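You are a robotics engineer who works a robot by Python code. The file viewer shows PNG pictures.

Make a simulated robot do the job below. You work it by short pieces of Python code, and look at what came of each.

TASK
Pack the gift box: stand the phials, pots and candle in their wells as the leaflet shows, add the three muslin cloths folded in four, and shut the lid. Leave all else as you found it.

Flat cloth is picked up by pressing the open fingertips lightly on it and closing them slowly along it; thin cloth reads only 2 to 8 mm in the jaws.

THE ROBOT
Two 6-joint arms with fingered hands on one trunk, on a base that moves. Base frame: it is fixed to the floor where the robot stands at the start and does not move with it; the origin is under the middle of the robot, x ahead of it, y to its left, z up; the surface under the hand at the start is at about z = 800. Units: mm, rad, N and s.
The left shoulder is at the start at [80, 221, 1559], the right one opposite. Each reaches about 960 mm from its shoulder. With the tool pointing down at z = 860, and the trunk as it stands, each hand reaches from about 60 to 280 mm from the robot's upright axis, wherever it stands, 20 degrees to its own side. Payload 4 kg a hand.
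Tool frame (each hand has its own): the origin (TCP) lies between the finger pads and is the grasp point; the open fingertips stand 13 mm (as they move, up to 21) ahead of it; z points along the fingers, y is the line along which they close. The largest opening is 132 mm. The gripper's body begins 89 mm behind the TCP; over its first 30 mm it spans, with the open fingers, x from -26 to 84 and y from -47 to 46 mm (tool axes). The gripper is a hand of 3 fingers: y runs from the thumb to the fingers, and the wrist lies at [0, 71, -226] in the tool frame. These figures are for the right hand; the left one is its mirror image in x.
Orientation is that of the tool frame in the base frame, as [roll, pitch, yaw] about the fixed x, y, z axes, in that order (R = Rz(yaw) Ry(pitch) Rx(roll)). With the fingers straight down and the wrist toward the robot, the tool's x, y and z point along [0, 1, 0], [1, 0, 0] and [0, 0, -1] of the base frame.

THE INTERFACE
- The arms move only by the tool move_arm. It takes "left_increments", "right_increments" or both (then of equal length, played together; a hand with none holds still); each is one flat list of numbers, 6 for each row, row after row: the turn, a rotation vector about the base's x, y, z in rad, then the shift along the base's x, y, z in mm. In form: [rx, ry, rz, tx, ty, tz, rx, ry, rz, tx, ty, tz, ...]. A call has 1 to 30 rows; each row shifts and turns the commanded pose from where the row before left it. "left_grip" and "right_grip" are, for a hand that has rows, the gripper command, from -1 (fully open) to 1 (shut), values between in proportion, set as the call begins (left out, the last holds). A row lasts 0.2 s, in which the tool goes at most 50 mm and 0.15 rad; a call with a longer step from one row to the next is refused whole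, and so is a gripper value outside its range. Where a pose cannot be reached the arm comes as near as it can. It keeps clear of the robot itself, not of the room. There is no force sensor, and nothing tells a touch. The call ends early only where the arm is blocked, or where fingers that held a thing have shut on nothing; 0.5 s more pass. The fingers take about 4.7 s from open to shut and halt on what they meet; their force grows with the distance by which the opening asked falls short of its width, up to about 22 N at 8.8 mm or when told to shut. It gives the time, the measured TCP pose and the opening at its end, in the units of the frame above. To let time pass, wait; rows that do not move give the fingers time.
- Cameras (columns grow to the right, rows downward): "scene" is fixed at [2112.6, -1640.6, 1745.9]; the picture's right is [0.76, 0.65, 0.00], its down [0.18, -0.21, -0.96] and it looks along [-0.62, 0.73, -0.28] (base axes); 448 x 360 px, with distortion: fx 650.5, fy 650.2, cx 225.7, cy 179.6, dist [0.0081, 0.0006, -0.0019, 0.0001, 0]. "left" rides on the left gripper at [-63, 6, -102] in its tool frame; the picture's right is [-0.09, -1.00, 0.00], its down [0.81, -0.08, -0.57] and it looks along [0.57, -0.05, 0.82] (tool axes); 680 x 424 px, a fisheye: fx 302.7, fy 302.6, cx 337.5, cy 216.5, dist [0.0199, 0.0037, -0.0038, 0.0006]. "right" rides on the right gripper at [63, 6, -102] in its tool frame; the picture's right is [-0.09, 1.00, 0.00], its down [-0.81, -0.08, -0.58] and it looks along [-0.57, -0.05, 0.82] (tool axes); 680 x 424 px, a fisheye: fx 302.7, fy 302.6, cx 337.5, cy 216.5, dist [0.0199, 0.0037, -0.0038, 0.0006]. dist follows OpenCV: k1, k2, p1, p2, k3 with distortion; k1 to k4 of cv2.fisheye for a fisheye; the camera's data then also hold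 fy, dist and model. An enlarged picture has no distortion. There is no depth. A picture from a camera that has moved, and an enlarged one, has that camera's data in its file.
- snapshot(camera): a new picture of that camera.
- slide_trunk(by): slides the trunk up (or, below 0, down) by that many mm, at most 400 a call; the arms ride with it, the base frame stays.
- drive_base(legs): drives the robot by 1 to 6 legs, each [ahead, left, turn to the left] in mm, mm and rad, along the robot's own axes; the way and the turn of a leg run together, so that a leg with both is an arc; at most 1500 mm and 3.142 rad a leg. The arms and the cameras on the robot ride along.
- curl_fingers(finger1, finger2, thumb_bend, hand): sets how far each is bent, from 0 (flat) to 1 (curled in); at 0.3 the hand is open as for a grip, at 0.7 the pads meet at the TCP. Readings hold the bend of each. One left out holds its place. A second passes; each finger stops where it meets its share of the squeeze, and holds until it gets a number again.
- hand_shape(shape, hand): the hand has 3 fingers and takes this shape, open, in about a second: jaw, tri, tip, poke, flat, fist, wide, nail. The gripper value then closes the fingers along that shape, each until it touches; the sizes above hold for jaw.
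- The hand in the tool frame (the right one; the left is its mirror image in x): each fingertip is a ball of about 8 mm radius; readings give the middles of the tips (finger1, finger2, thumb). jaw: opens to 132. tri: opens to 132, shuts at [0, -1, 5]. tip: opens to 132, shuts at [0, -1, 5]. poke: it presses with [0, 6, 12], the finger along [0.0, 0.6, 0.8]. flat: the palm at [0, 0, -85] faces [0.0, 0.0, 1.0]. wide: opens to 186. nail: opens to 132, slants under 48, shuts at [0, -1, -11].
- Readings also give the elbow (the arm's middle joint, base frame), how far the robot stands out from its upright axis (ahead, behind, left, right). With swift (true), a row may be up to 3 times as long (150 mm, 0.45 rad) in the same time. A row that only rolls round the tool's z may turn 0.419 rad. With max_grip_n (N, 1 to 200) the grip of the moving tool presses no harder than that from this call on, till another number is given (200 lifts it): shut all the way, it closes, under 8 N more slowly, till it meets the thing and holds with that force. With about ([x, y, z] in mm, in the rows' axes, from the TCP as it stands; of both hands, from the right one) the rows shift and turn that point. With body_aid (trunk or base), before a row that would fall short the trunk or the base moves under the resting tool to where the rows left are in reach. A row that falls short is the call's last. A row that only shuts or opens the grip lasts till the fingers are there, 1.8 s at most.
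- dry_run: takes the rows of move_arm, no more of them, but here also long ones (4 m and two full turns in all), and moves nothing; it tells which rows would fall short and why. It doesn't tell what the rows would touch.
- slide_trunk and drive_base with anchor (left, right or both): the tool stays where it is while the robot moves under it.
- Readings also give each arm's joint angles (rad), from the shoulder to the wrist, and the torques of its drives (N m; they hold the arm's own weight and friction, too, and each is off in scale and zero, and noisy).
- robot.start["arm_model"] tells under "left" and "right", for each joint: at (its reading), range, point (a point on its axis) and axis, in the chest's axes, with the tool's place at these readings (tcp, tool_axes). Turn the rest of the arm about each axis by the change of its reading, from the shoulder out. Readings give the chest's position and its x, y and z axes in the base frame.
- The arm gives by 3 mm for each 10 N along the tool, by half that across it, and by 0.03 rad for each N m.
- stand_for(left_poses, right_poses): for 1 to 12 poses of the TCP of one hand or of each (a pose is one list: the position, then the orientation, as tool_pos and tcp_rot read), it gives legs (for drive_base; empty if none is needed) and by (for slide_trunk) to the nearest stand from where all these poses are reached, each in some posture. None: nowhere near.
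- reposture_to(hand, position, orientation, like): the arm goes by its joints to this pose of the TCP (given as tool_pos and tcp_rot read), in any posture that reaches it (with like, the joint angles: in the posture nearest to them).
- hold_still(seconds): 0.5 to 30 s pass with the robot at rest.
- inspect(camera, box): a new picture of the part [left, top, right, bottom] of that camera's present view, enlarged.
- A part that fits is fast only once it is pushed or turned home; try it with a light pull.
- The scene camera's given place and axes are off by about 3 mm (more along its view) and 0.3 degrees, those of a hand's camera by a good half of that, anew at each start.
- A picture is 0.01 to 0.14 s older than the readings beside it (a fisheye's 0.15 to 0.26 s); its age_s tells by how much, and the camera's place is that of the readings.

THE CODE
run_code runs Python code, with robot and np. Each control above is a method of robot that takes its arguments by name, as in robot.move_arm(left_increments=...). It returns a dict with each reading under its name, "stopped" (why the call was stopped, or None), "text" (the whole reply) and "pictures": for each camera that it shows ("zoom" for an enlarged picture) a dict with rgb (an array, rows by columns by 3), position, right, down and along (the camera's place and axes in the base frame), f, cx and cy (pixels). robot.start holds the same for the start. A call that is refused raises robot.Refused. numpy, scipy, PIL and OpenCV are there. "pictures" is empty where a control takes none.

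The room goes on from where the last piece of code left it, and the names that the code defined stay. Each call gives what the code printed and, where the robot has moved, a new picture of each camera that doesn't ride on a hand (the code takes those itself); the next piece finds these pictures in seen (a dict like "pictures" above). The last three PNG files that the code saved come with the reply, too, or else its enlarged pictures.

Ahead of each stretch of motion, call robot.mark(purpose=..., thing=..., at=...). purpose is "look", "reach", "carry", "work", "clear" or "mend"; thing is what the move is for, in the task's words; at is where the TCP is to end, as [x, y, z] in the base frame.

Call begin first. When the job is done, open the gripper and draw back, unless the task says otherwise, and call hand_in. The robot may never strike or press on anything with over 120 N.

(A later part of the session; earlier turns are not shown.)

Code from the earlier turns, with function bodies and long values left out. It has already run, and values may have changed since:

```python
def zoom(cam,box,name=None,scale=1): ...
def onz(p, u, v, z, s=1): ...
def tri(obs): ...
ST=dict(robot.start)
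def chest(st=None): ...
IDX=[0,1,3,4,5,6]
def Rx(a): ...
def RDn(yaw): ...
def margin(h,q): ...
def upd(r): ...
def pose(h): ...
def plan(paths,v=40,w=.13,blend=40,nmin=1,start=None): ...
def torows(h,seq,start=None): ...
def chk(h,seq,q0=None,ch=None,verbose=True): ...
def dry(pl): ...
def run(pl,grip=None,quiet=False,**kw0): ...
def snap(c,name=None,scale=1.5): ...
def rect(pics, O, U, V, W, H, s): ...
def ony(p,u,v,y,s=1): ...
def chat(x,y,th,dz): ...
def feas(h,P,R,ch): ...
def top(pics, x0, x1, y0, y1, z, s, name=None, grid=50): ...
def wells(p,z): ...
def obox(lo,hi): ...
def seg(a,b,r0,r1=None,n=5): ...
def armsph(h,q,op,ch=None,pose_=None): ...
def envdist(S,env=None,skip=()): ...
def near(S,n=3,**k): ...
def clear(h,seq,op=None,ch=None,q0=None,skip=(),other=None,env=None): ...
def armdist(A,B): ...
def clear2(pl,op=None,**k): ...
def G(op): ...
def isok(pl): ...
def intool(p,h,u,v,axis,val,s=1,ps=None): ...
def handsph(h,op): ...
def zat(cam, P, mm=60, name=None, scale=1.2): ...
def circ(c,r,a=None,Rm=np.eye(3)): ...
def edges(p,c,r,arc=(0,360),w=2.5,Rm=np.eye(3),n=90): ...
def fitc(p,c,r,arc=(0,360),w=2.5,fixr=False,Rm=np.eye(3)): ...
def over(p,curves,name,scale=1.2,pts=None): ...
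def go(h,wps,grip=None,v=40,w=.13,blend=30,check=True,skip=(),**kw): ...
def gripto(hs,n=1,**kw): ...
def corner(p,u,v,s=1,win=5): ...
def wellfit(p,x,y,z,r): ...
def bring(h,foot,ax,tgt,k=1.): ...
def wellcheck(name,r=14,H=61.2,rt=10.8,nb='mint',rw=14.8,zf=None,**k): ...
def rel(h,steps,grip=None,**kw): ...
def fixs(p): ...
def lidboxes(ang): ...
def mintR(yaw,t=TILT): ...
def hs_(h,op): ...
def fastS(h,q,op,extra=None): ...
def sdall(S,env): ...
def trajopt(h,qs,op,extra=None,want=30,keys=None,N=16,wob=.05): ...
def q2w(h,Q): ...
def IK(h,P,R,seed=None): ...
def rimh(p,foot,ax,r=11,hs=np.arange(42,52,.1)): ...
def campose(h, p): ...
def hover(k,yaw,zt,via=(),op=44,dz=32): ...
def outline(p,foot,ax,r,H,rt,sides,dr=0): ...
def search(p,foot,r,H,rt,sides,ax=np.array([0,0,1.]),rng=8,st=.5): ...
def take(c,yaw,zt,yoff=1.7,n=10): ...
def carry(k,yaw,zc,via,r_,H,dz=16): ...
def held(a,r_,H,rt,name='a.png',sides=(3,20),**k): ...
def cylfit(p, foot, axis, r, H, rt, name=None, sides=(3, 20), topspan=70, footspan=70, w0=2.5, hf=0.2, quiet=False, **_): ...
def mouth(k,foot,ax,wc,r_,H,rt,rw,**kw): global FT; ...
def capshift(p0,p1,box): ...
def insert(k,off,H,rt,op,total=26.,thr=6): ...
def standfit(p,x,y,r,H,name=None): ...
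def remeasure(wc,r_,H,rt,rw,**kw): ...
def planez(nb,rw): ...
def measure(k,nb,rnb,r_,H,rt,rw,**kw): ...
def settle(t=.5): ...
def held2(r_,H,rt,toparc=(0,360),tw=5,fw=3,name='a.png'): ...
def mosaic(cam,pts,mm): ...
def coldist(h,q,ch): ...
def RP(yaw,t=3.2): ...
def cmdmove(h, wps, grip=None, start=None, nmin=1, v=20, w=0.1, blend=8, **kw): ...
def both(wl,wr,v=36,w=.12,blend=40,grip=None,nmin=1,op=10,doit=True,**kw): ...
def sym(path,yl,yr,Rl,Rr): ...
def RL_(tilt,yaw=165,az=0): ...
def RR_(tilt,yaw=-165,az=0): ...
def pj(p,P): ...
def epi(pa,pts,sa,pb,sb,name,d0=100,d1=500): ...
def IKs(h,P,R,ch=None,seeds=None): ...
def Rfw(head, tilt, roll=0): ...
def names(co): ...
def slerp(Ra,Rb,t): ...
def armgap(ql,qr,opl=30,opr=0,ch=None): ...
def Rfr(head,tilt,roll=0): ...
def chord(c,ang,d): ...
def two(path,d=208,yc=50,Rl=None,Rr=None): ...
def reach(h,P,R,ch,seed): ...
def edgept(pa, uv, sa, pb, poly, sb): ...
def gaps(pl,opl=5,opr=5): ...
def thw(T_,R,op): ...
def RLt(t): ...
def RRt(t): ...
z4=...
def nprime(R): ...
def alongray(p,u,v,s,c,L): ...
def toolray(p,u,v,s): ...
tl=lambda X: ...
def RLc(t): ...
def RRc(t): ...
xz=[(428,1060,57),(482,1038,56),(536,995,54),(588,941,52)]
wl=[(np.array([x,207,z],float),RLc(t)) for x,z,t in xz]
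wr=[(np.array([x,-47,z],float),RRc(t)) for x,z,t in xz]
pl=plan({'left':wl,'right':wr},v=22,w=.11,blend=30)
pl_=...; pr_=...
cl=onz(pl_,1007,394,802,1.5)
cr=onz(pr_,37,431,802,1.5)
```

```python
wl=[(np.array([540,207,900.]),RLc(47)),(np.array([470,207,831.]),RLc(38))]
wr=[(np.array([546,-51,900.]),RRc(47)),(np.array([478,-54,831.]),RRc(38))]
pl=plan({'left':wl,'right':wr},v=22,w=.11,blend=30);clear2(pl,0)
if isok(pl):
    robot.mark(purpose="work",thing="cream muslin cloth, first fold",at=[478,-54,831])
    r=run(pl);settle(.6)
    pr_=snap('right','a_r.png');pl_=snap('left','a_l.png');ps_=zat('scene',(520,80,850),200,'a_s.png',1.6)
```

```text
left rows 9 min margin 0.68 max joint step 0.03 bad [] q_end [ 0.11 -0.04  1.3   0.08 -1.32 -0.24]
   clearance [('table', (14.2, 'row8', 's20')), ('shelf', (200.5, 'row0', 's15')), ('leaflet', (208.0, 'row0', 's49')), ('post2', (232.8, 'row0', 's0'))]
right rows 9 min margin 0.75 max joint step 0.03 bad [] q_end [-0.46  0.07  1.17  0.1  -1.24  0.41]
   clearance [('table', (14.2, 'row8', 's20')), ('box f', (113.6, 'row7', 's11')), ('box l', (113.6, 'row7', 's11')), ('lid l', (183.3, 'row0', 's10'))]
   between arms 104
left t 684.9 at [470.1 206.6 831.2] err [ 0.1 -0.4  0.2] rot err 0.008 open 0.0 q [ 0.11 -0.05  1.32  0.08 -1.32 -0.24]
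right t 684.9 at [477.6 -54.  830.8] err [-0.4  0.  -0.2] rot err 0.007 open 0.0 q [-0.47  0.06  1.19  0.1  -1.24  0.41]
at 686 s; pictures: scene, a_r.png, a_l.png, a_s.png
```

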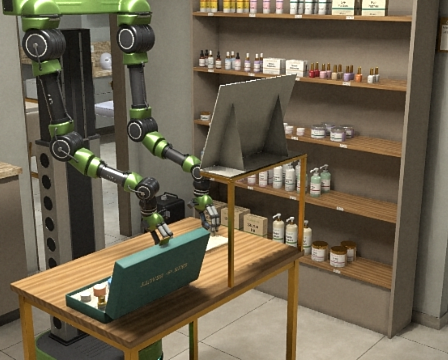

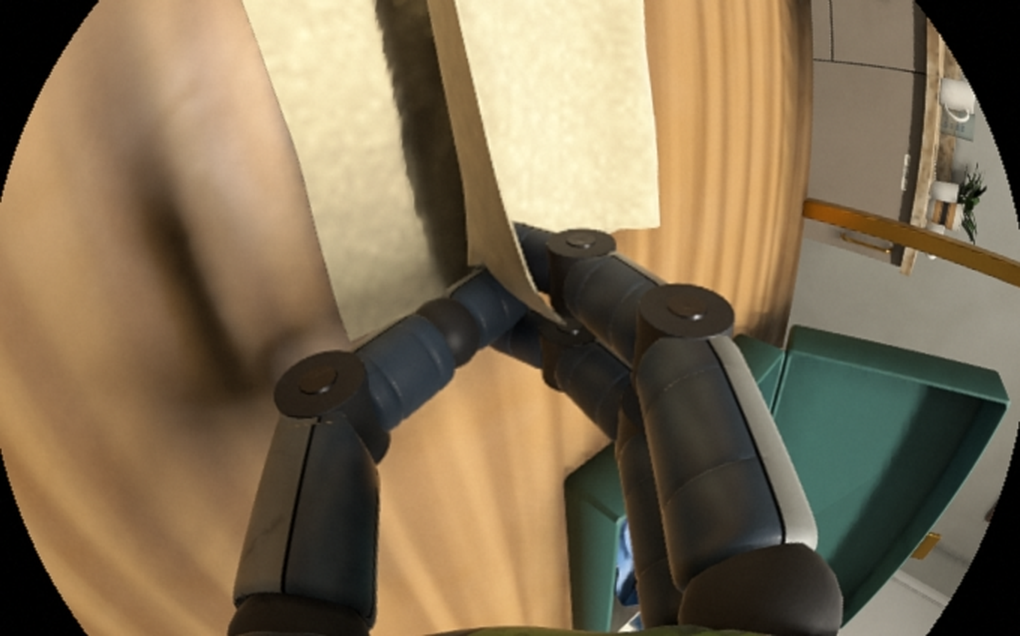

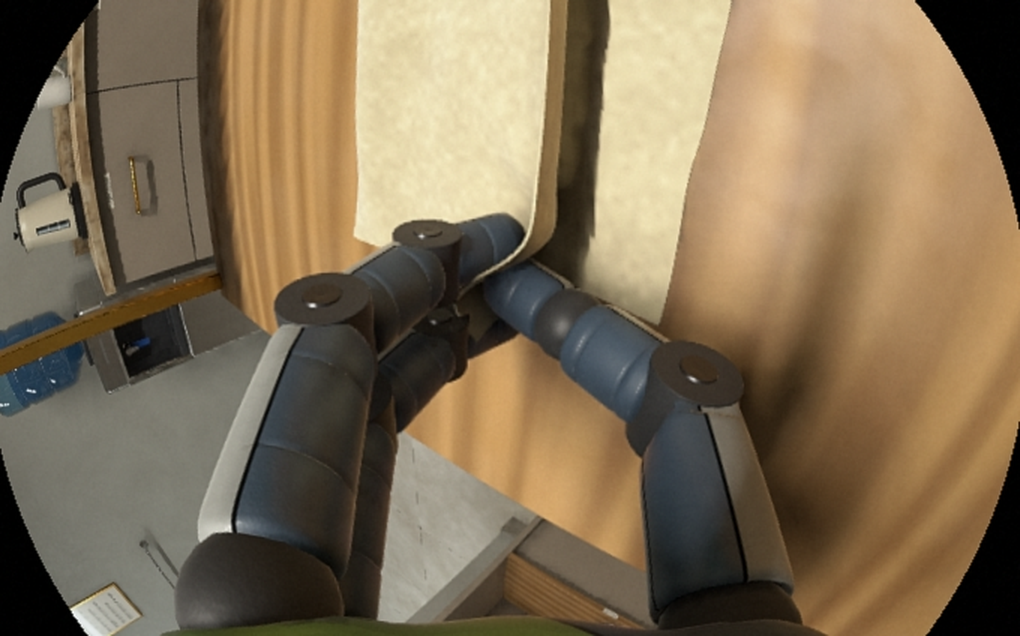

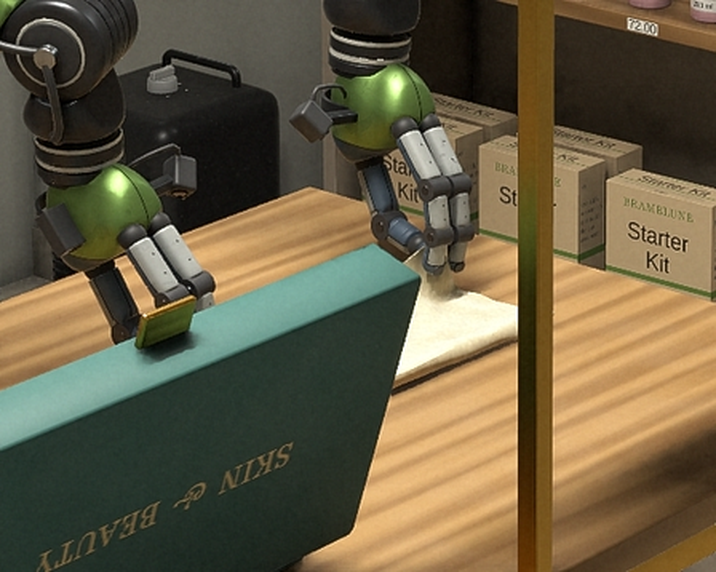

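```python
for uv in((359,10),(357,120),(355,236)): print('L fold',onz(pl_,*uv,811,1.5))
for uv in((643,10),(653,120),(660,226)): print('R fold',onz(pr_,*uv,811,1.5))
for uv in((730,5),(693,165),(662,320)): print('L low',onz(pl_,*uv,802,1.5))
for uv in((245,5),(297,160),(348,338)): print('R low',onz(pr_,*uv,802,1.5))
```

```text
L fold [563.85 119.26 811.  ]
L fold [562.88 164.41 811.  ]
L fold [566.11 214.26 811.  ]
R fold [571.42  26.82 811.  ]
R fold [572.79 -17.37 811.  ]
R fold [576.34 -63.41 811.  ]
L low [431.03 123.15 802.  ]
L low [435.19 166.23 802.  ]
L low [434.92 211.06 802.  ]
R low [436.42  34.2  802.  ]
R low [441.41  -7.68 802.  ]
R low [441.17 -59.98 802.  ]
at 686 s; pictures: none, as the robot has not moved
```

```python
Rw=RP(-89,0.9)
Rlp=Rfw(-5,56,-88)
wl=[(np.array([430,207,838.]),RLc(38)),(np.array([400,220,900.]),RLc(42)),(np.array([380,300,1100.]),Rlp)]
wr=[(np.array([438,-54,838.]),RRc(38)),(np.array([405,-50,900.]),RRc(30)),(np.array([495,70,1040.]),Rw)]
pl=plan({'left':wl,'right':wr},v=40,w=.13,blend=25);clear2(pl,24);ok=isok(pl);print(ok)
if ok:
    robot.mark(purpose="clear",thing="cream muslin cloth",at=[405,-50,900])
    gripto({'left':G(24),'right':G(24)},4)
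    pl=plan({'left':wl,'right':wr},v=40,w=.13,blend=25)
    k=6
    run({h:pl[h][:k] for h in pl})
    pl_=snap('left','a_l.png'); pr_=snap('right','a_r.png');top([pl_,pr_],390,620,-100,260,804,2.5,'a_t.png')
    plrest={h:pl[h][k:] for h in pl}
```

```text
left rows 17 min margin 0.24 max joint step 0.16 bad [] q_end [ 0.59 -0.43  2.32  0.19 -1.69 -0.62]
   clearance [('table', (10.4, 'row0', 's20')), ('shelf', (302.5, 'row0', 's49')), ('leaflet', (306.8, 'row0', 's49')), ('post2', (349.5, 'row0', 's0'))]
right rows 17 min margin 0.32 max joint step 0.18 bad [] q_end [-0.51  0.34  1.45  0.59 -1.44  2.1 ]
   clearance [('table', (10.1, 'row0', 's20')), ('box f', (118.1, 'row0', 's11')), ('box l', (118.1, 'row0', 's11')), ('shelf', (121.0, 'row16', 's44'))]
   between arms 104
True
left t 687.1 opening 23.2 tips [[-12.3, 19.3, 5.4], [12.3, 20.7, 5.0], [0.1, -20.8, 3.8]] at [470.1, 206.6, 831.3] None
right t 687.1 opening 23.8 tips [[11.8, 19.6, 6.0], [-11.6, 20.4, 5.5], [0.1, -20.6, 3.6]] at [477.2, -53.8, 831.0] None
left t 688.9 at [396.5 235.3 937.4] err [0.21 0.46 0.3 ] rot err 0.002 open 23.2 q [ 0.28 -0.36  1.88  0.1  -1.47 -0.39]
right t 688.9 at [421.4 -27.7 926.2] err [-0.3   0.04  0.23] rot err 0.002 open 23.8 q [-0.55 -0.    1.58  0.28 -1.68  0.83]
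at 689 s; pictures: scene, a_l.png, a_r.png, a_t.png
```

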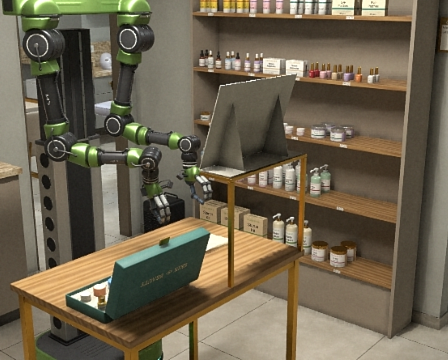

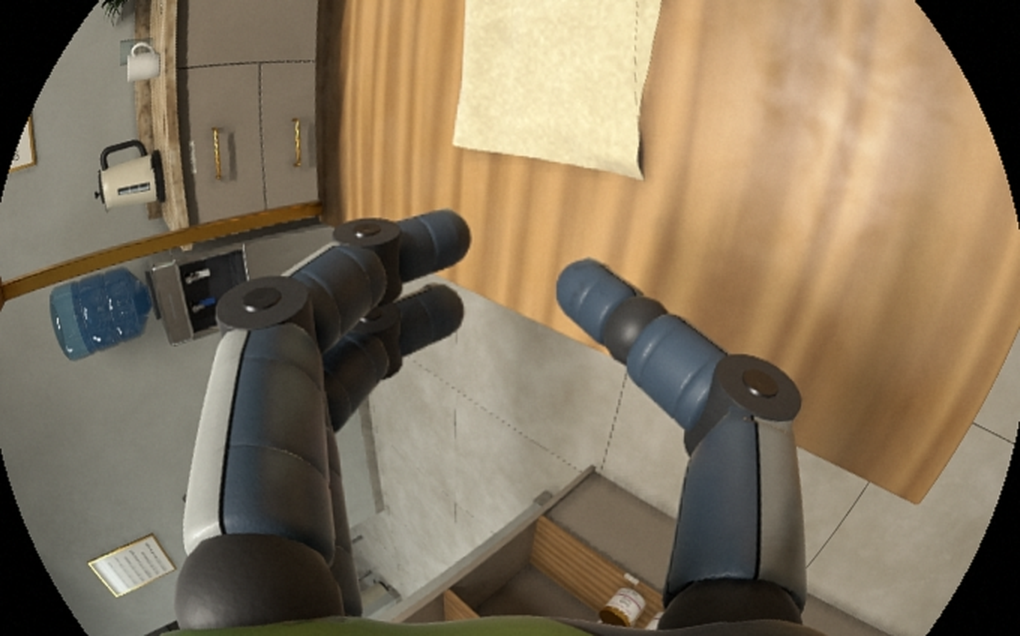

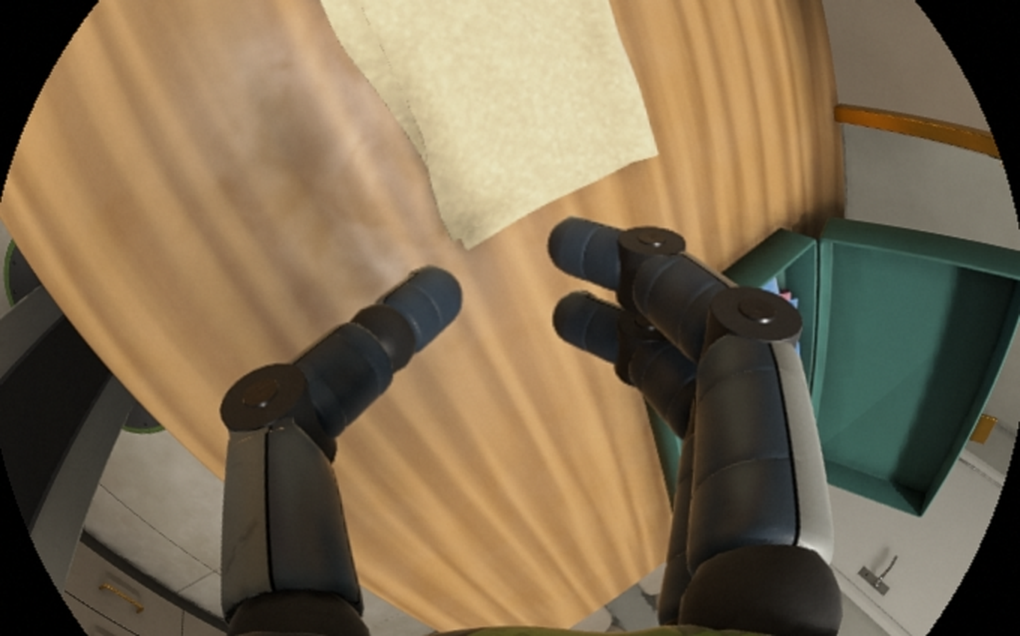

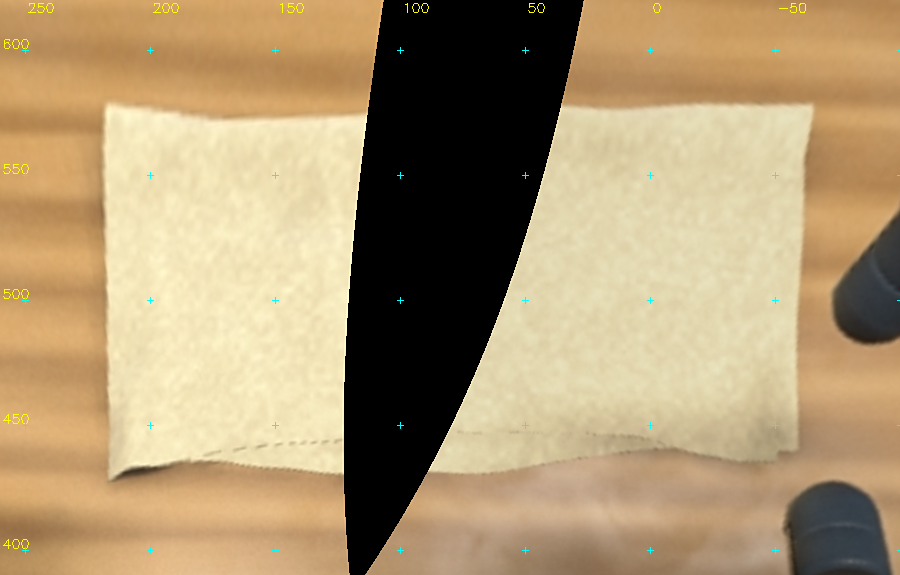

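```python
robot.mark(purpose="reach",thing="cream muslin cloth, centre of the strip",at=[504,78,813])
run(plrest,grip={'right':G(72)})
r=upd(robot.slide_trunk(by=-158));print(r['stopped'],chest()[0],pose('right')[0],pose('left')[0])
settle(.5)
pr_=snap('right','a_r.png');top([pr_],390,620,-100,260,804,2.5,'a_t.png')
for bx,by in((-18,-27),(0,-100),(0,-160),(20,-200)):
    ch=chat(bx-8,by,0,-148)
    for P,t in(((606,-140,933),4),((613,-300,880),40),((613,-330,900),40),((613,-300,880),48)):
        qs=IKs('right',P,Rx(t)@RDn(-90),ch,seeds=[[0.2,0.5,0,1.0,0.9,-1.8,1.3]])
        print(bx,by,P,t,[(np.round(q[IDX],2).tolist(),round(margin('right',q),2)) for q in qs])
```

```text
left t 692.2 at [ 379.6  299.7 1099.6] err [-0.4 -0.3 -0.4] rot err 0.005 open 23.2 q [ 0.6  -0.45  2.33  0.2  -1.68 -0.63]
right t 692.2 at [ 496.    70.7 1039.9] err [ 1.   0.7 -0.1] rot err 0.003 open 72.0 q [-0.52  0.33  1.47  0.59 -1.45  2.1 ]
None [ -16.9  -25.2 1548.6] [ 495.9   70.1 1019.4] [ 380.1  299.3 1079.2]
-18 -27 (606, -140, 933) 4 [([-0.04, 0.49, 1.35, 0.78, -1.74, 1.79], 0.27)]
-18 -27 (613, -300, 880) 40 []
-18 -27 (613, -330, 900) 40 []
-18 -27 (613, -300, 880) 48 []
0 -100 (606, -140, 933) 4 [([-0.18, 0.46, 1.4, 0.76, -1.66, 1.9], 0.35)]
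0 -100 (613, -300, 880) 40 [([0.32, 0.6, 0.74, 1.32, -1.83, 1.28], 0.17)]
0 -100 (613, -330, 900) 40 [([0.37, 0.62, 0.77, 1.32, -1.89, 1.31], 0.11)]
0 -100 (613, -300, 880) 48 [([0.34, 0.73, 0.41, 1.39, -1.87, 1.1], 0.14)]
0 -160 (606, -140, 933) 4 [([-0.28, 0.5, 1.33, 0.73, -1.57, 1.96], 0.44)]
0 -160 (613, -300, 880) 40 [([0.22, 0.53, 0.86, 1.36, -1.75, 1.35], 0.26)]
0 -160 (613, -330, 900) 40 [([0.27, 0.54, 0.91, 1.36, -1.81, 1.4], 0.2)]
0 -160 (613, -300, 880) 48 [([0.24, 0.6, 0.65, 1.46, -1.79, 1.23], 0.22)]
20 -200 (606, -140, 933) 4 [([-0.36, 0.48, 1.36, 0.71, -1.53, 2.02], 0.48)]
20 -200 (613, -300, 880) 40 [([0.15, 0.42, 1.03, 1.38, -1.7, 1.43], 0.31)]
20 -200 (613, -330, 900) 40 [([0.2, 0.43, 1.08, 1.38, -1.76, 1.47], 0.25)]
20 -200 (613, -300, 880) 48 [([0.18, 0.47, 0.87, 1.5, -1.74, 1.33], 0.27)]
at 694 s; pictures: scene, a_r.png, a_t.png
```

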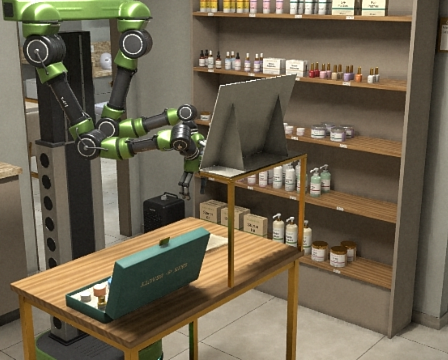

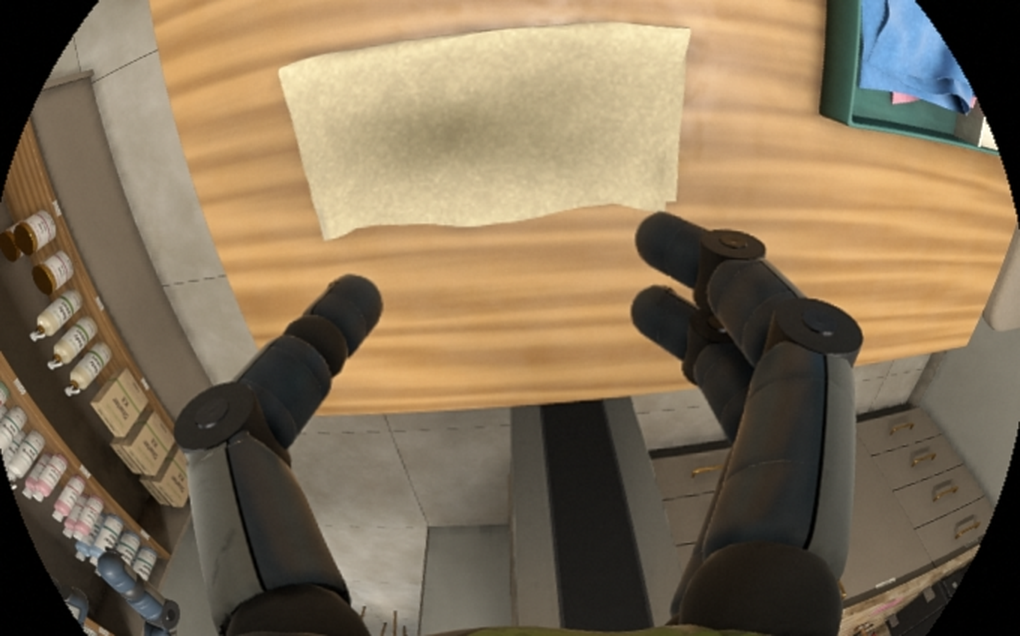

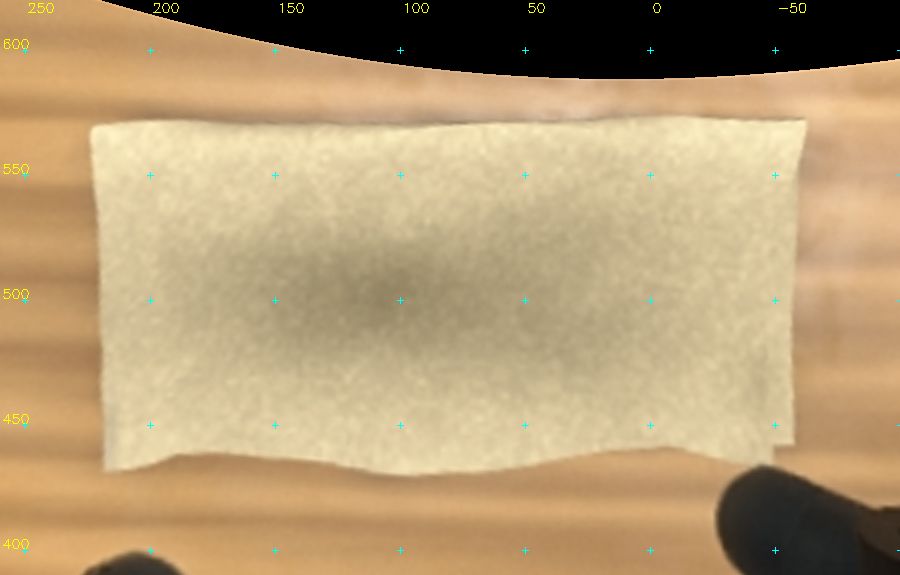

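```python
print(r['text'][:1500]);print(chest(),pose('right')[0],pose('left')[0])
print(coldist('left',np.array(ST['left_joint angles']),chest()),coldist('right',np.array(ST['right_joint angles']),chest()))
```

```text
t: 693.1
left_tool_pos: [380.1, 299.3, 1079.2]
left_tcp_rot: [2.162, 0.027, 1.499]
left_opening: 23.2
left_shape: jaw
left_bend: [0.63, 0.62, 0.63]
left_fingertips: [[-12.3, 19.3, 5.4], [12.3, 20.7, 5.0], [0.1, -20.8, 3.8]]
left_joint angles: [0.599, -0.447, 0.0, 2.334, 0.197, -1.676, -0.632]
left_joint torques: [0.1, 0.2, 0.5, 7.21, 0.51, 0.23, 0.0]
left_elbow: [-46.0, 122.0, 1194.0]
left hand out of reach, approached as far as the arm can: row 1 (row 1: the arm would meet the robot's body; short by 137.0 mm and 0.0 rad)
right_tool_pos: [495.9, 70.1, 1019.4]
right_tcp_rot: [3.126, -0.003, 0.019]
right_opening: 72.0
right_shape: jaw
right_bend: [0.48, 0.48, 0.48]
right_fingertips: [[11.8, 43.6, 5.9], [-11.8, 44.3, 5.3], [0.9, -44.2, 4.3]]
right_joint angles: [-0.515, 0.328, 0.0, 1.473, 0.588, -1.447, 2.105]
right_joint torques: [2.09, 17.03, -2.82, 11.16, 0.69, 0.69, 0.34]
right_elbow: [198.0, -168.0, 1206.0]
trunk travel left (down, up): [-801.0, 39.0]
robot x, y, heading: [-20.6, -27.5, 0.01]
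stands out: [600.0, 290.0, 400.0, 320.0]
chest position: [-16.9, -25.2, 1548.6]
chest axes: [[1.0, 0.007, -0.0018], [-0.007, 1.0, -0.0007], [0.0018, 0.0007, 1.0]]
(array([ -17.3,  -25.3, 1548.8]), array([[ 1.  , -0.01,  0.  ],
       [ 0.01,  1.  ,  0.  ],
       [-0.  , -0.  ,  1.  ]])) [ 495.6   70.  1019. ] [ 379.7  299.2 1078.7]
-20.8 114.4
at 694 s; pictures: none, as the robot has not moved
```

```python
pl=plan({'left':[(np.array([470,305,1075.]),Rlp)]},v=30,w=.1);clear2(pl,24)
qs,bad=chk('left',pl['left'],None,None);print([round(coldist('left',q,chest())) for q in qs])
if isok(pl):
    robot.mark(purpose="reach",thing="cream muslin cloth, centre of the strip",at=[503,80,813])
    run(pl)
    r=upd(robot.slide_trunk(by=-138));print(r['stopped'],chest()[0],pose('right')[0],pose('left')[0],'out of reach' in r['text'])
    settle(.5)
    pr_=snap('right');top([pr_],390,620,-100,260,804,2.5,'a_t.png')
```

```text
left rows 5 min margin 0.26 max joint step 0.06 bad [] q_end [ 0.43 -0.2   2.13  0.16 -1.7  -0.46]
   clearance [('shelf', (225.3, 'row4', 's0')), ('leaflet', (230.0, 'row4', 's0')), ('table', (247.6, 'row4', 's20')), ('post2', (327.9, 'row4', 's0'))]
   between arms 143
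left rows 5 min margin 0.26 max joint step 0.06 bad [] q_end [ 0.43 -0.2   2.13  0.16 -1.7  -0.46]
[-5, 14, 34, 54, 65]
left t 695.1 at [ 469.9  305.3 1075.1] err [-0.1  0.3  0.1] rot err 0.003 open 23.2 q [ 0.43 -0.22  2.15  0.16 -1.7  -0.46]
None [ -16.7  -25.1 1410.2] [496.3  70.3 881.8] [470.4 305.2 938.6] False
at 698 s; pictures: scene, a_t.png
```

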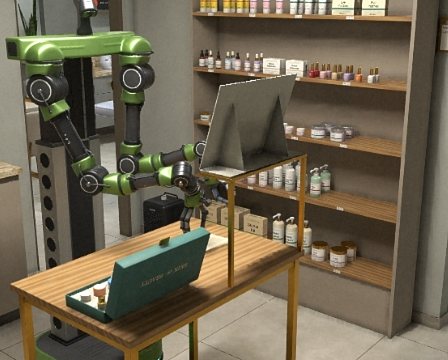

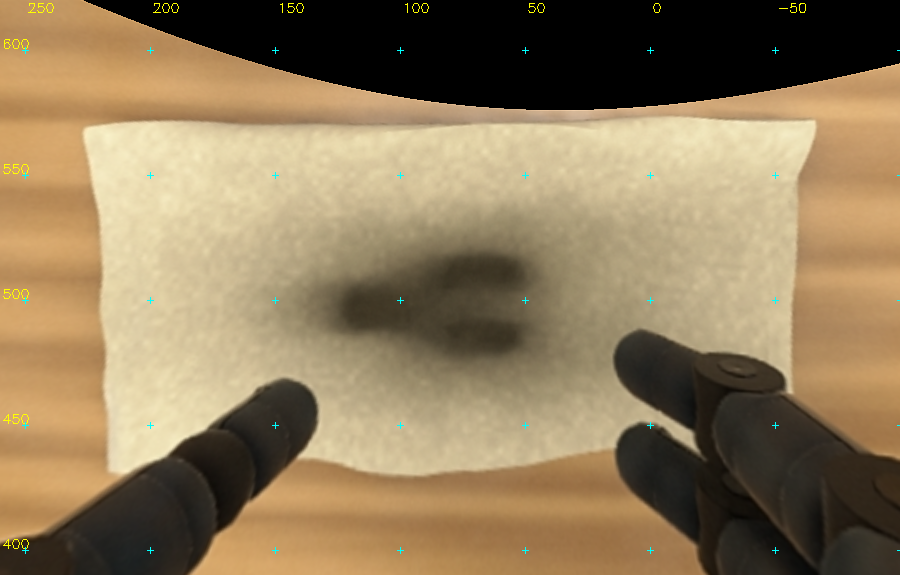

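```python
Rw=RP(-89.5,0.9);Pw=np.array([505,80.5,813.])
robot.mark(purpose="reach",thing="cream muslin cloth, centre of the strip",at=Pw.tolist())
pl=plan({'right':[(Pw+[0,0,30],Rw),(Pw+[0,0,9],Rw)]},v=22,w=.1,blend=10)
pl['right']+= [(Pw+[0,0,5],Rw),(Pw+[0,0,2],Rw),(Pw,Rw)]
if isok(pl):
    r=run(pl);print(ST['right_fingertips'])
    gripto({'right':G(34)},8,max_grip_n=7)
    gripto({'right':G(12)},3,max_grip_n=12)
    pr_=snap('right','a_r.png')
```

```text
right t 699.4 at [504.8  81.2 815.4] err [-0.2  0.7  2.4] rot err 0.006 open 72.0 q [-0.52  0.37  1.22  0.62 -1.26  2.  ]
[[11.8, 43.6, 5.9], [-11.8, 44.3, 5.3], [0.9, -44.2, 4.3]]
right t 701.7 opening 27.9 tips [[12.4, 21.4, 5.1], [-12.5, 21.1, 4.8], [0.5, -21.2, 2.3]] at [505.1, 81.1, 815.0] None
right t 703.2 opening 13.7 tips [[12.2, 11.4, 3.6], [-12.2, 9.5, 3.1], [-0.1, -7.8, 1.1]] at [504.6, 80.8, 813.5] None
at 703 s; pictures: scene, a_r.png
```

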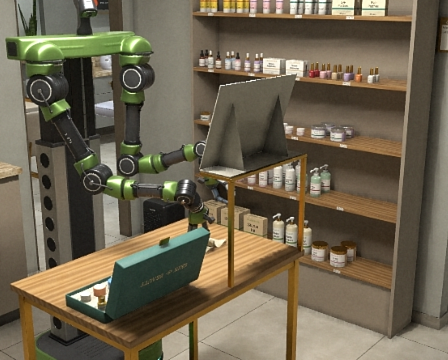

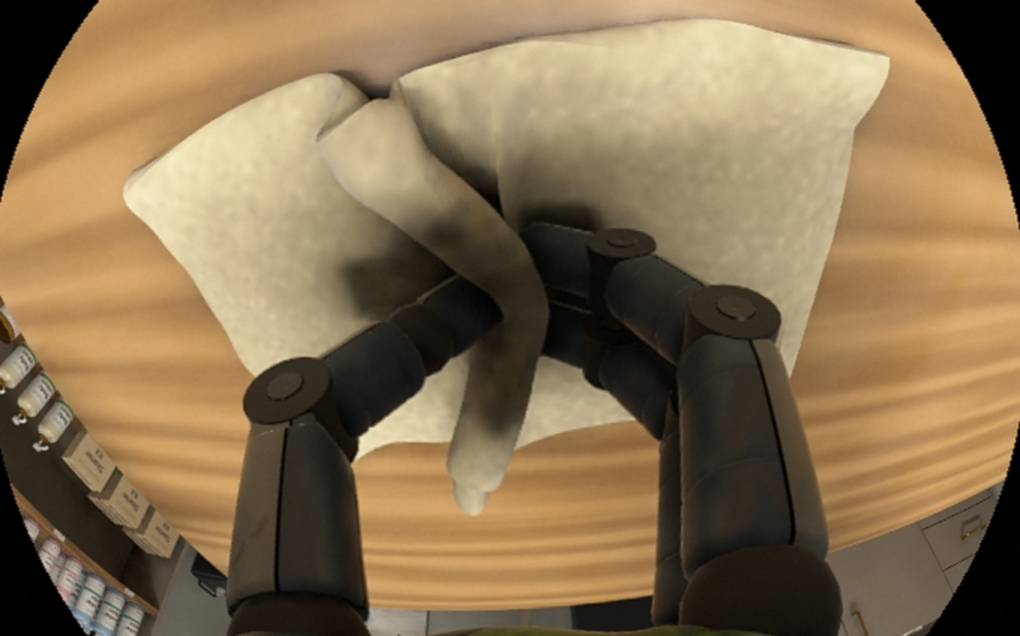

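```python
robot.mark(purpose="work",thing="cream muslin cloth, second fold",at=[505,80,960])
cmdmove('right',[(Pw+[0,0,4],Rw)],grip=1,start=(Pw,Rw),nmin=3,max_grip_n=200)
go('right',[(Pw+[0,0,147],Rw)],v=18)
settle(.8)
print(ST['right_opening'])
pr_=snap('right','a_r.png');ps_=zat('scene',(505,80,900),130,'a_s.png',1.5)
```

```text
right t 704.4 at [504.7, 80.9, 816.5] err [-0.3  0.4 -0.5] open 7.8 None
right rows 9 min margin 0.41 max joint step 0.06 bad [] q_end [-0.52  0.42  1.56  0.58 -1.6   2.22]
   clearance [('table', (12.3, 'row0', 's20')), ('shelf', (132.9, 'row8', 's44')), ('leaflet', (140.3, 'row8', 's49')), ('box f', (213.3, 'row0', 's5'))]
right t 706.7 at [505.   80.6 960.3] err [0.  0.1 0.3] rot err 0.005 open 7.4 q [-0.53  0.41  1.59  0.58 -1.6   2.23]
7.4
at 708 s; pictures: scene, a_r.png, a_s.png
```

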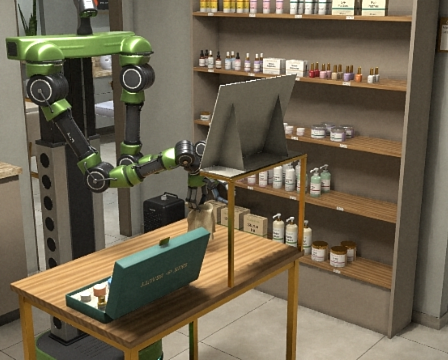

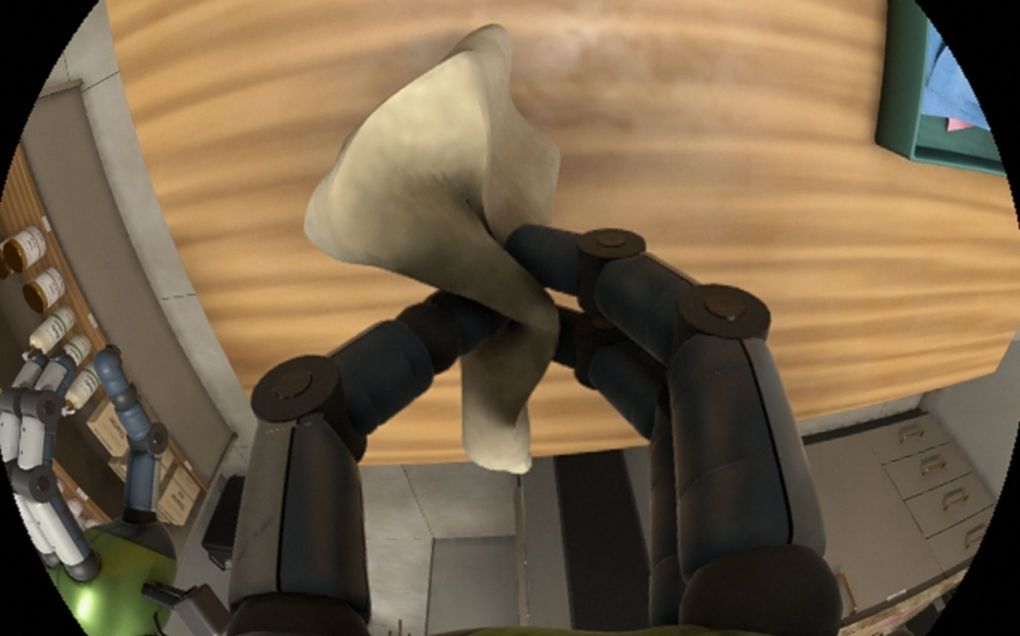

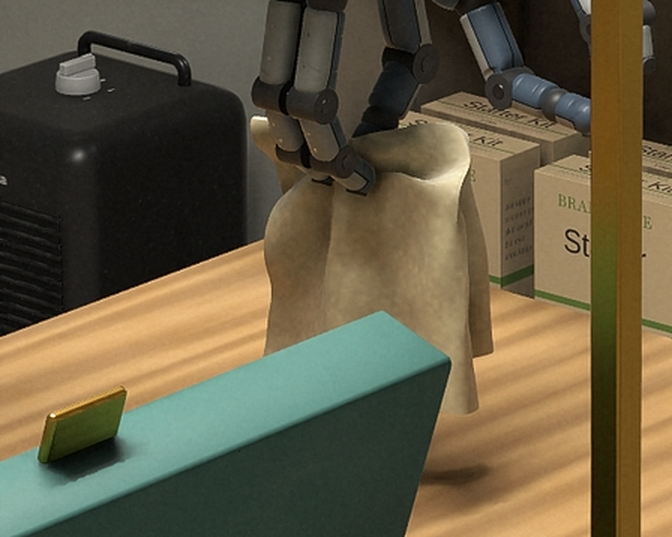

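```python
for bx,by in((30,-170),(60,-170),(90,-170)):
    print('base',bx,by)
    for dz in(-148,-90):
      ch=chat(bx-8,by,0,dz)
      for P,t in(((606,-140,933),8),((613,-300,880),42),((613,-330,905),42)):
        qs=IKs('right',P,Rx(t)@RDn(-90),ch,seeds=[[0.2,0.5,0,1.0,0.9,-1.8,1.3]])
        print('  ',dz,P,t,[(np.round(q[IDX],2).tolist(),round(margin('right',q),2)) for q in qs])
    for dz in(-40,10):
      ch=chat(bx-8,by,0,dz)
      for P,t in(((785,-367,1065),34),((785,-367,1025),32),((620,-367,1020),35),((505,-367,855),58),((450,-367,855),58)):
        qs=IKs('right',P,Rfr(0,t,90),ch,seeds=[[0.,0.4,0,1.2,0.,-1.6,0]])
        print('  lid',dz,P,t,[(np.round(q[IDX],2).tolist(),round(margin('right',q),2),round(coldist('right',q,ch))) for q in qs])
```

```text
base 30 -170
   -148 (606, -140, 933) 8 [([-0.29, 0.41, 1.45, 0.79, -1.56, 1.98], 0.45)]
   -148 (613, -300, 880) 42 [([0.22, 0.42, 1.02, 1.4, -1.76, 1.4], 0.24)]
   -148 (613, -330, 905) 42 [([0.27, 0.42, 1.08, 1.41, -1.83, 1.47], 0.18)]
   -90 (606, -140, 933) 8 [([-0.29, 0.4, 1.31, 0.8, -1.45, 1.87], 0.56)]
   -90 (613, -300, 880) 42 [([0.22, 0.51, 0.69, 1.36, -1.72, 1.17], 0.29)]
   -90 (613, -330, 905) 42 [([0.27, 0.49, 0.8, 1.36, -1.79, 1.25], 0.22)]
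  lid -40 (785, -367, 1065) 34 [([-0.04, 0.7, 1.08, 0.0, -1.89, 0.04], 0.12, 114)]
  lid -40 (785, -367, 1025) 32 [([-0.04, 0.73, 0.93, 0.01, -1.79, 0.04], 0.22, 114)]
  lid -40 (620, -367, 1020) 35 []
  lid -40 (505, -367, 855) 58 [([-0.1, -0.3, 1.64, -0.04, -1.03, 0.11], 0.85, 37)]
  lid -40 (450, -367, 855) 58 [([-0.13, -0.44, 1.74, -0.05, -0.98, 0.15], 0.71, 31)]
  lid 10 (785, -367, 1065) 34 [([-0.04, 0.7, 0.94, 0.0, -1.74, 0.04], 0.26, 114)]
  lid 10 (785, -367, 1025) 32 [([-0.04, 0.75, 0.73, 0.01, -1.62, 0.04], 0.38, 114)]
  lid 10 (620, -367, 1020) 35 [([-0.06, 0.18, 1.62, 0.01, -1.88, 0.06], 0.13, 114)]
  lid 10 (505, -367, 855) 58 [([-0.1, -0.25, 1.44, -0.04, -0.88, 0.12], 0.9, 49)]
  lid 10 (450, -367, 855) 58 [([-0.13, -0.38, 1.54, -0.05, -0.84, 0.16], 0.77, 31)]
base 60 -170
   -148 (606, -140, 933) 8 [([-0.31, 0.34, 1.57, 0.79, -1.58, 2.02], 0.43)]
   -148 (613, -300, 880) 42 [([0.23, 0.32, 1.17, 1.41, -1.79, 1.45], 0.22)]
   -148 (613, -330, 905) 42 [([0.29, 0.33, 1.22, 1.42, -1.85, 1.51], 0.15)]
   -90 (606, -140, 933) 8 [([-0.31, 0.31, 1.43, 0.79, -1.47, 1.91], 0.54)]
   -90 (613, -300, 880) 42 [([0.23, 0.38, 0.9, 1.37, -1.75, 1.24], 0.26)]
   -90 (613, -330, 905) 42 [([0.29, 0.38, 0.98, 1.37, -1.82, 1.31], 0.19)]
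  lid -40 (785, -367, 1065) 34 [([-0.04, 0.6, 1.25, 0.0, -1.96, 0.04], 0.05, 114)]
  lid -40 (785, -367, 1025) 32 [([-0.04, 0.62, 1.12, 0.01, -1.87, 0.04], 0.13, 114)]
  lid -40 (620, -367, 1020) 35 []
  lid -40 (505, -367, 855) 58 [([-0.11, -0.38, 1.7, -0.04, -1.01, 0.13], 0.77, 30)]
  lid -40 (450, -367, 855) 58 [([-0.15, -0.51, 1.78, -0.06, -0.95, 0.18], 0.64, 38)]
  lid 10 (785, -367, 1065) 34 [([-0.04, 0.59, 1.13, 0.0, -1.82, 0.04], 0.18, 114)]
  lid 10 (785, -367, 1025) 32 [([-0.04, 0.62, 0.97, 0.01, -1.73, 0.04], 0.28, 114)]
  lid 10 (620, -367, 1020) 35 [([-0.06, 0.1, 1.72, 0.01, -1.9, 0.06], 0.11, 114)]
  lid 10 (505, -367, 855) 58 [([-0.11, -0.32, 1.5, -0.05, -0.86, 0.14], 0.83, 36)]
  lid 10 (450, -367, 855) 58 [([-0.15, -0.45, 1.58, -0.06, -0.82, 0.19], 0.7, 34)]
base 90 -170
   -148 (606, -140, 933) 8 [([-0.33, 0.26, 1.68, 0.78, -1.59, 2.06], 0.42)]
   -148 (613, -300, 880) 42 [([0.24, 0.23, 1.29, 1.42, -1.81, 1.49], 0.2)]
   -148 (613, -330, 905) 42 [([0.31, 0.24, 1.34, 1.43, -1.88, 1.55], 0.13)]
   -90 (606, -140, 933) 8 [([-0.33, 0.23, 1.54, 0.79, -1.47, 1.94], 0.53)]
   -90 (613, -300, 880) 42 [([0.24, 0.28, 1.05, 1.37, -1.77, 1.29], 0.24)]
   -90 (613, -330, 905) 42 [([0.31, 0.28, 1.13, 1.38, -1.85, 1.36], 0.16)]
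  lid -40 (785, -367, 1065) 34 []
  lid -40 (785, -367, 1025) 32 [([-0.04, 0.52, 1.28, 0.01, -1.94, 0.05], 0.07, 114)]
  lid -40 (620, -367, 1020) 35 []
  lid -40 (505, -367, 855) 58 [([-0.13, -0.45, 1.74, -0.05, -0.98, 0.15], 0.7, 32)]
  lid -40 (450, -367, 855) 58 [([-0.18, -0.58, 1.81, -0.07, -0.92, 0.22], 0.57, 47)]
  lid 10 (785, -367, 1065) 34 [([-0.04, 0.49, 1.29, 0.0, -1.89, 0.05], 0.12, 114)]
  lid 10 (785, -367, 1025) 32 [([-0.04, 0.51, 1.15, 0.01, -1.8, 0.04], 0.21, 114)]
  lid 10 (620, -367, 1020) 35 [([-0.06, 0.02, 1.81, 0.01, -1.91, 0.07], 0.09, 114)]
  lid 10 (505, -367, 855) 58 [([-0.13, -0.39, 1.54, -0.05, -0.84, 0.16], 0.76, 31)]
  lid 10 (450, -367, 855) 58 [([-0.18, -0.52, 1.61, -0.08, -0.79, 0.23], 0.63, 43)]
at 708 s; pictures: none, as the robot has not moved
```

```python
robot.mark(purpose="carry",thing="cream muslin cloth",at=[613,-300,880])
r=upd(robot.drive_base(legs=[[40,-143,0]]));print(r['stopped'],r['text'].split('robot x, y, heading')[1][:30],pose('right')[0],pose('left')[0])
R8=Rx(6)@RDn(-90)
pl=plan({'right':[(np.array([590,-105,945.]),Rx(3)@RDn(-90)),(np.array([606,-140,933.]),R8)]},v=24,w=.1,blend=30);clear2(pl,10)
if isok(pl): run(pl)
settle(.8)
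pr_=snap('right','a_r.png');top([pr_],480,740,-420,-120,825,3,'a_t.png',grid=20);pq1=pr_
```

```text
None : [19.0, -168.7, 0.008]
stands [544.9 -64.7 959.9] [510.4 159.4 937.1]
right rows 6 min margin 0.42 max joint step 0.05 bad [] q_end [-0.3   0.43  1.43  0.76 -1.57  1.99]
   clearance [('lid front', (80.5, 'row5', 's44')), ('lid l', (80.5, 'row5', 's44')), ('leaflet', (84.6, 'row2', 's49')), ('shelf', (84.7, 'row2', 's49'))]
   between arms 153
right t 712.6 at [ 606.  -140.9  933.1] err [ 0.  -0.9  0.1] rot err 0.003 open 7.4 q [-0.3   0.42  1.46  0.76 -1.58  2.  ]
at 714 s; pictures: scene, a_r.png, a_t.png
```

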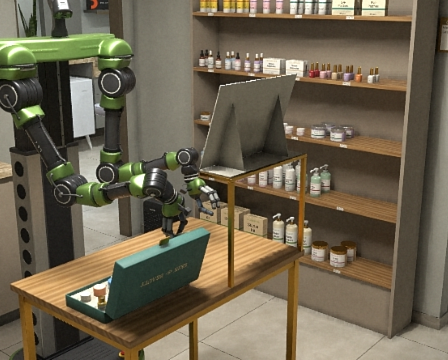

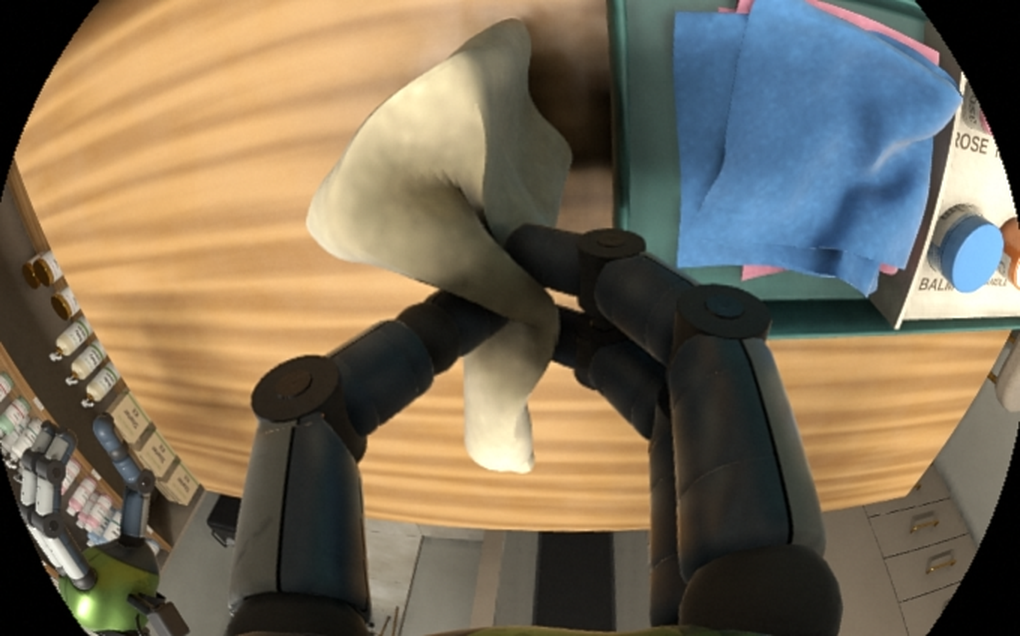

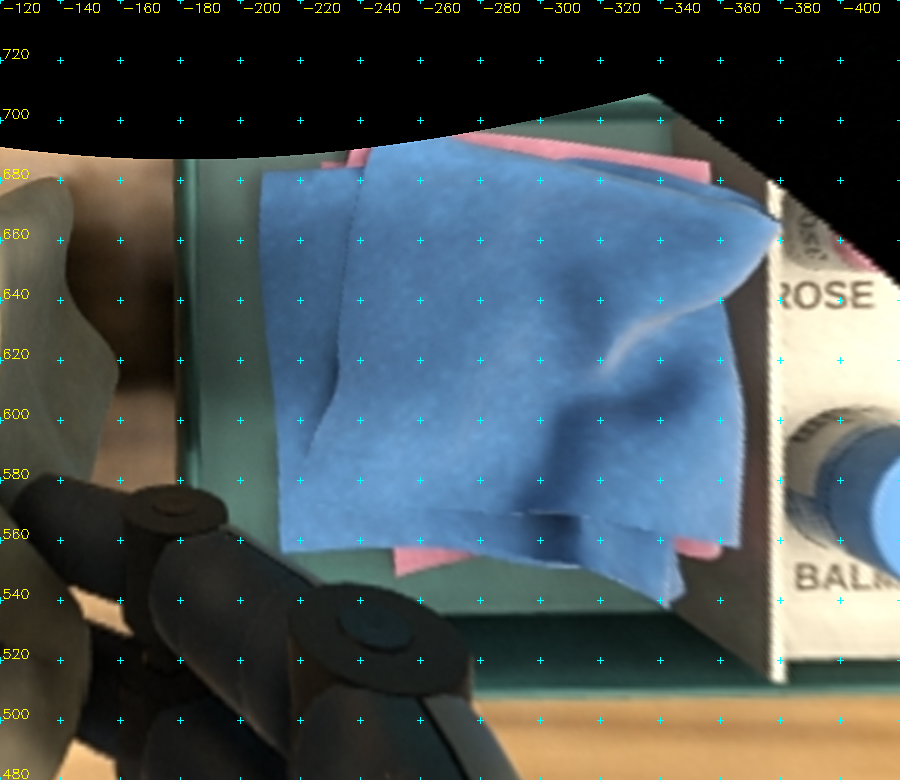

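```python
print('blue fold corner',tri([(pq1,961,97,1.5),(z4,621,572,1.2)]))
print('check: bottom near corner',tri([(pq1,677,265,1.5),(z4,29,160,1.2)]))
print('check: divider far top',tri([(pq1,960,72,1.5),(z4,640,578,1.2)]))
epi(pq1,[(961,97),(875,168),(930,140),(915,225),(845,250),(897,268)],1.5,z4,1.2,'a_e.png',200,320)
zq=zoom('right',[520,0,680,210],'a_z1.png',1.3)
```

```text
blue fold corner (array([ 666.64, -343.71,  858.99]), [0.7, 0.7])
check: bottom near corner (array([ 546.68, -219.85,  804.79]), [0.7, 0.7])
check: divider far top (array([ 678.8 , -349.08,  855.01]), [3.8, 3.8])
at 714 s; pictures: a_e.png, a_z1.png
```

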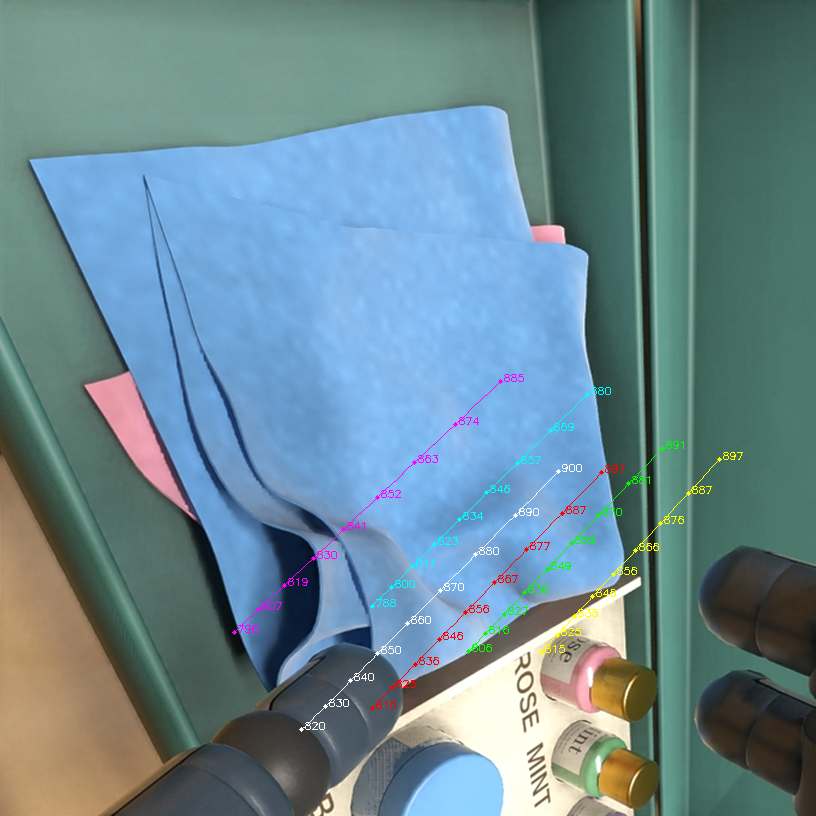

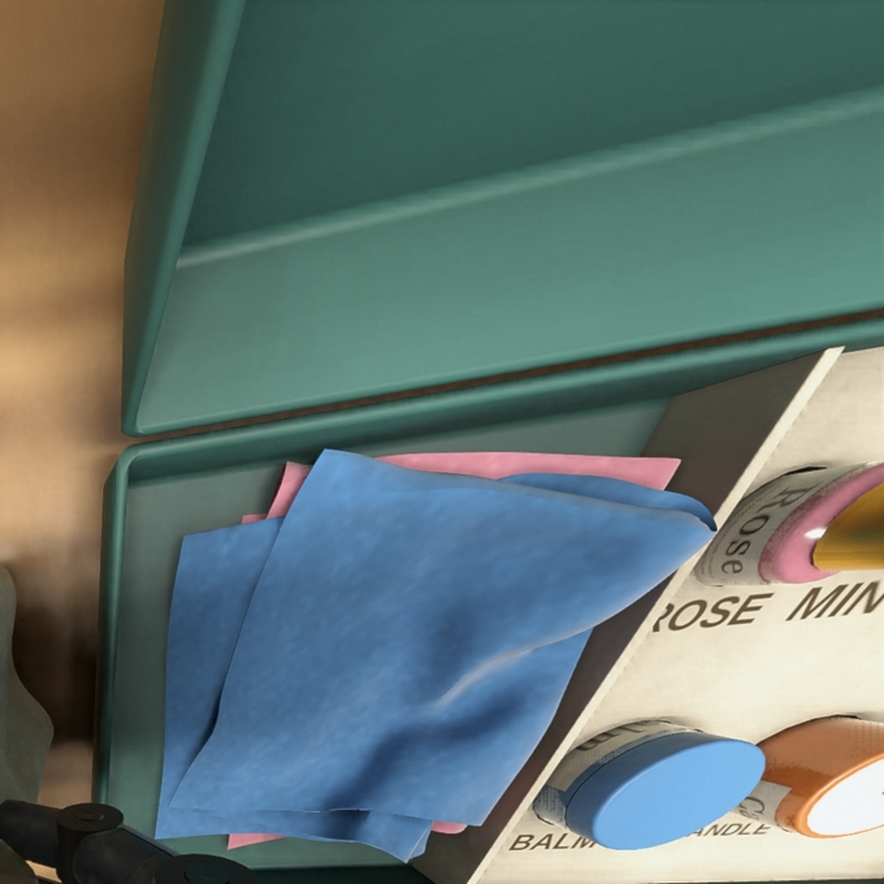

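```python
def RY(t): return Rx(t)@RDn(-90)
wps=[(np.array([607,-185,926.]),RY(14)),(np.array([610,-232,902.]),RY(27)),(np.array([612,-270,889.]),RY(37)),(np.array([613,-301,883.]),RY(42))]
pl=plan({'right':wps},v=16,w=.07,blend=20);clear2(pl,24)
if isok(pl):
    robot.mark(purpose="carry",thing="cream muslin cloth",at=[613,-301,883])
    run(pl);settle(.8)
    pr_=snap('right','a_r.png');pq2=pr_;zq2=zoom('right',[130,0,450,330],'a_z1.png',1.4)
```

```text
right rows 12 min margin 0.24 max joint step 0.08 bad [] q_end [ 0.22  0.43  1.    1.4  -1.76  1.41]
   clearance [('balm_in', (20.7, 'row11', 's15')), ('rose', (22.9, 'row11', 's5')), ('insert', (42.7, 'row11', 's3')), ('mint', (51.9, 'row11', 's5'))]
   between arms 248
right t 716.8 at [ 612.8 -301.8  882.7] err [-0.2 -0.8 -0.3] rot err 0.003 open 7.2 q [ 0.22  0.42  1.03  1.4  -1.77  1.42]
at 718 s; pictures: scene, a_r.png, a_z1.png
```

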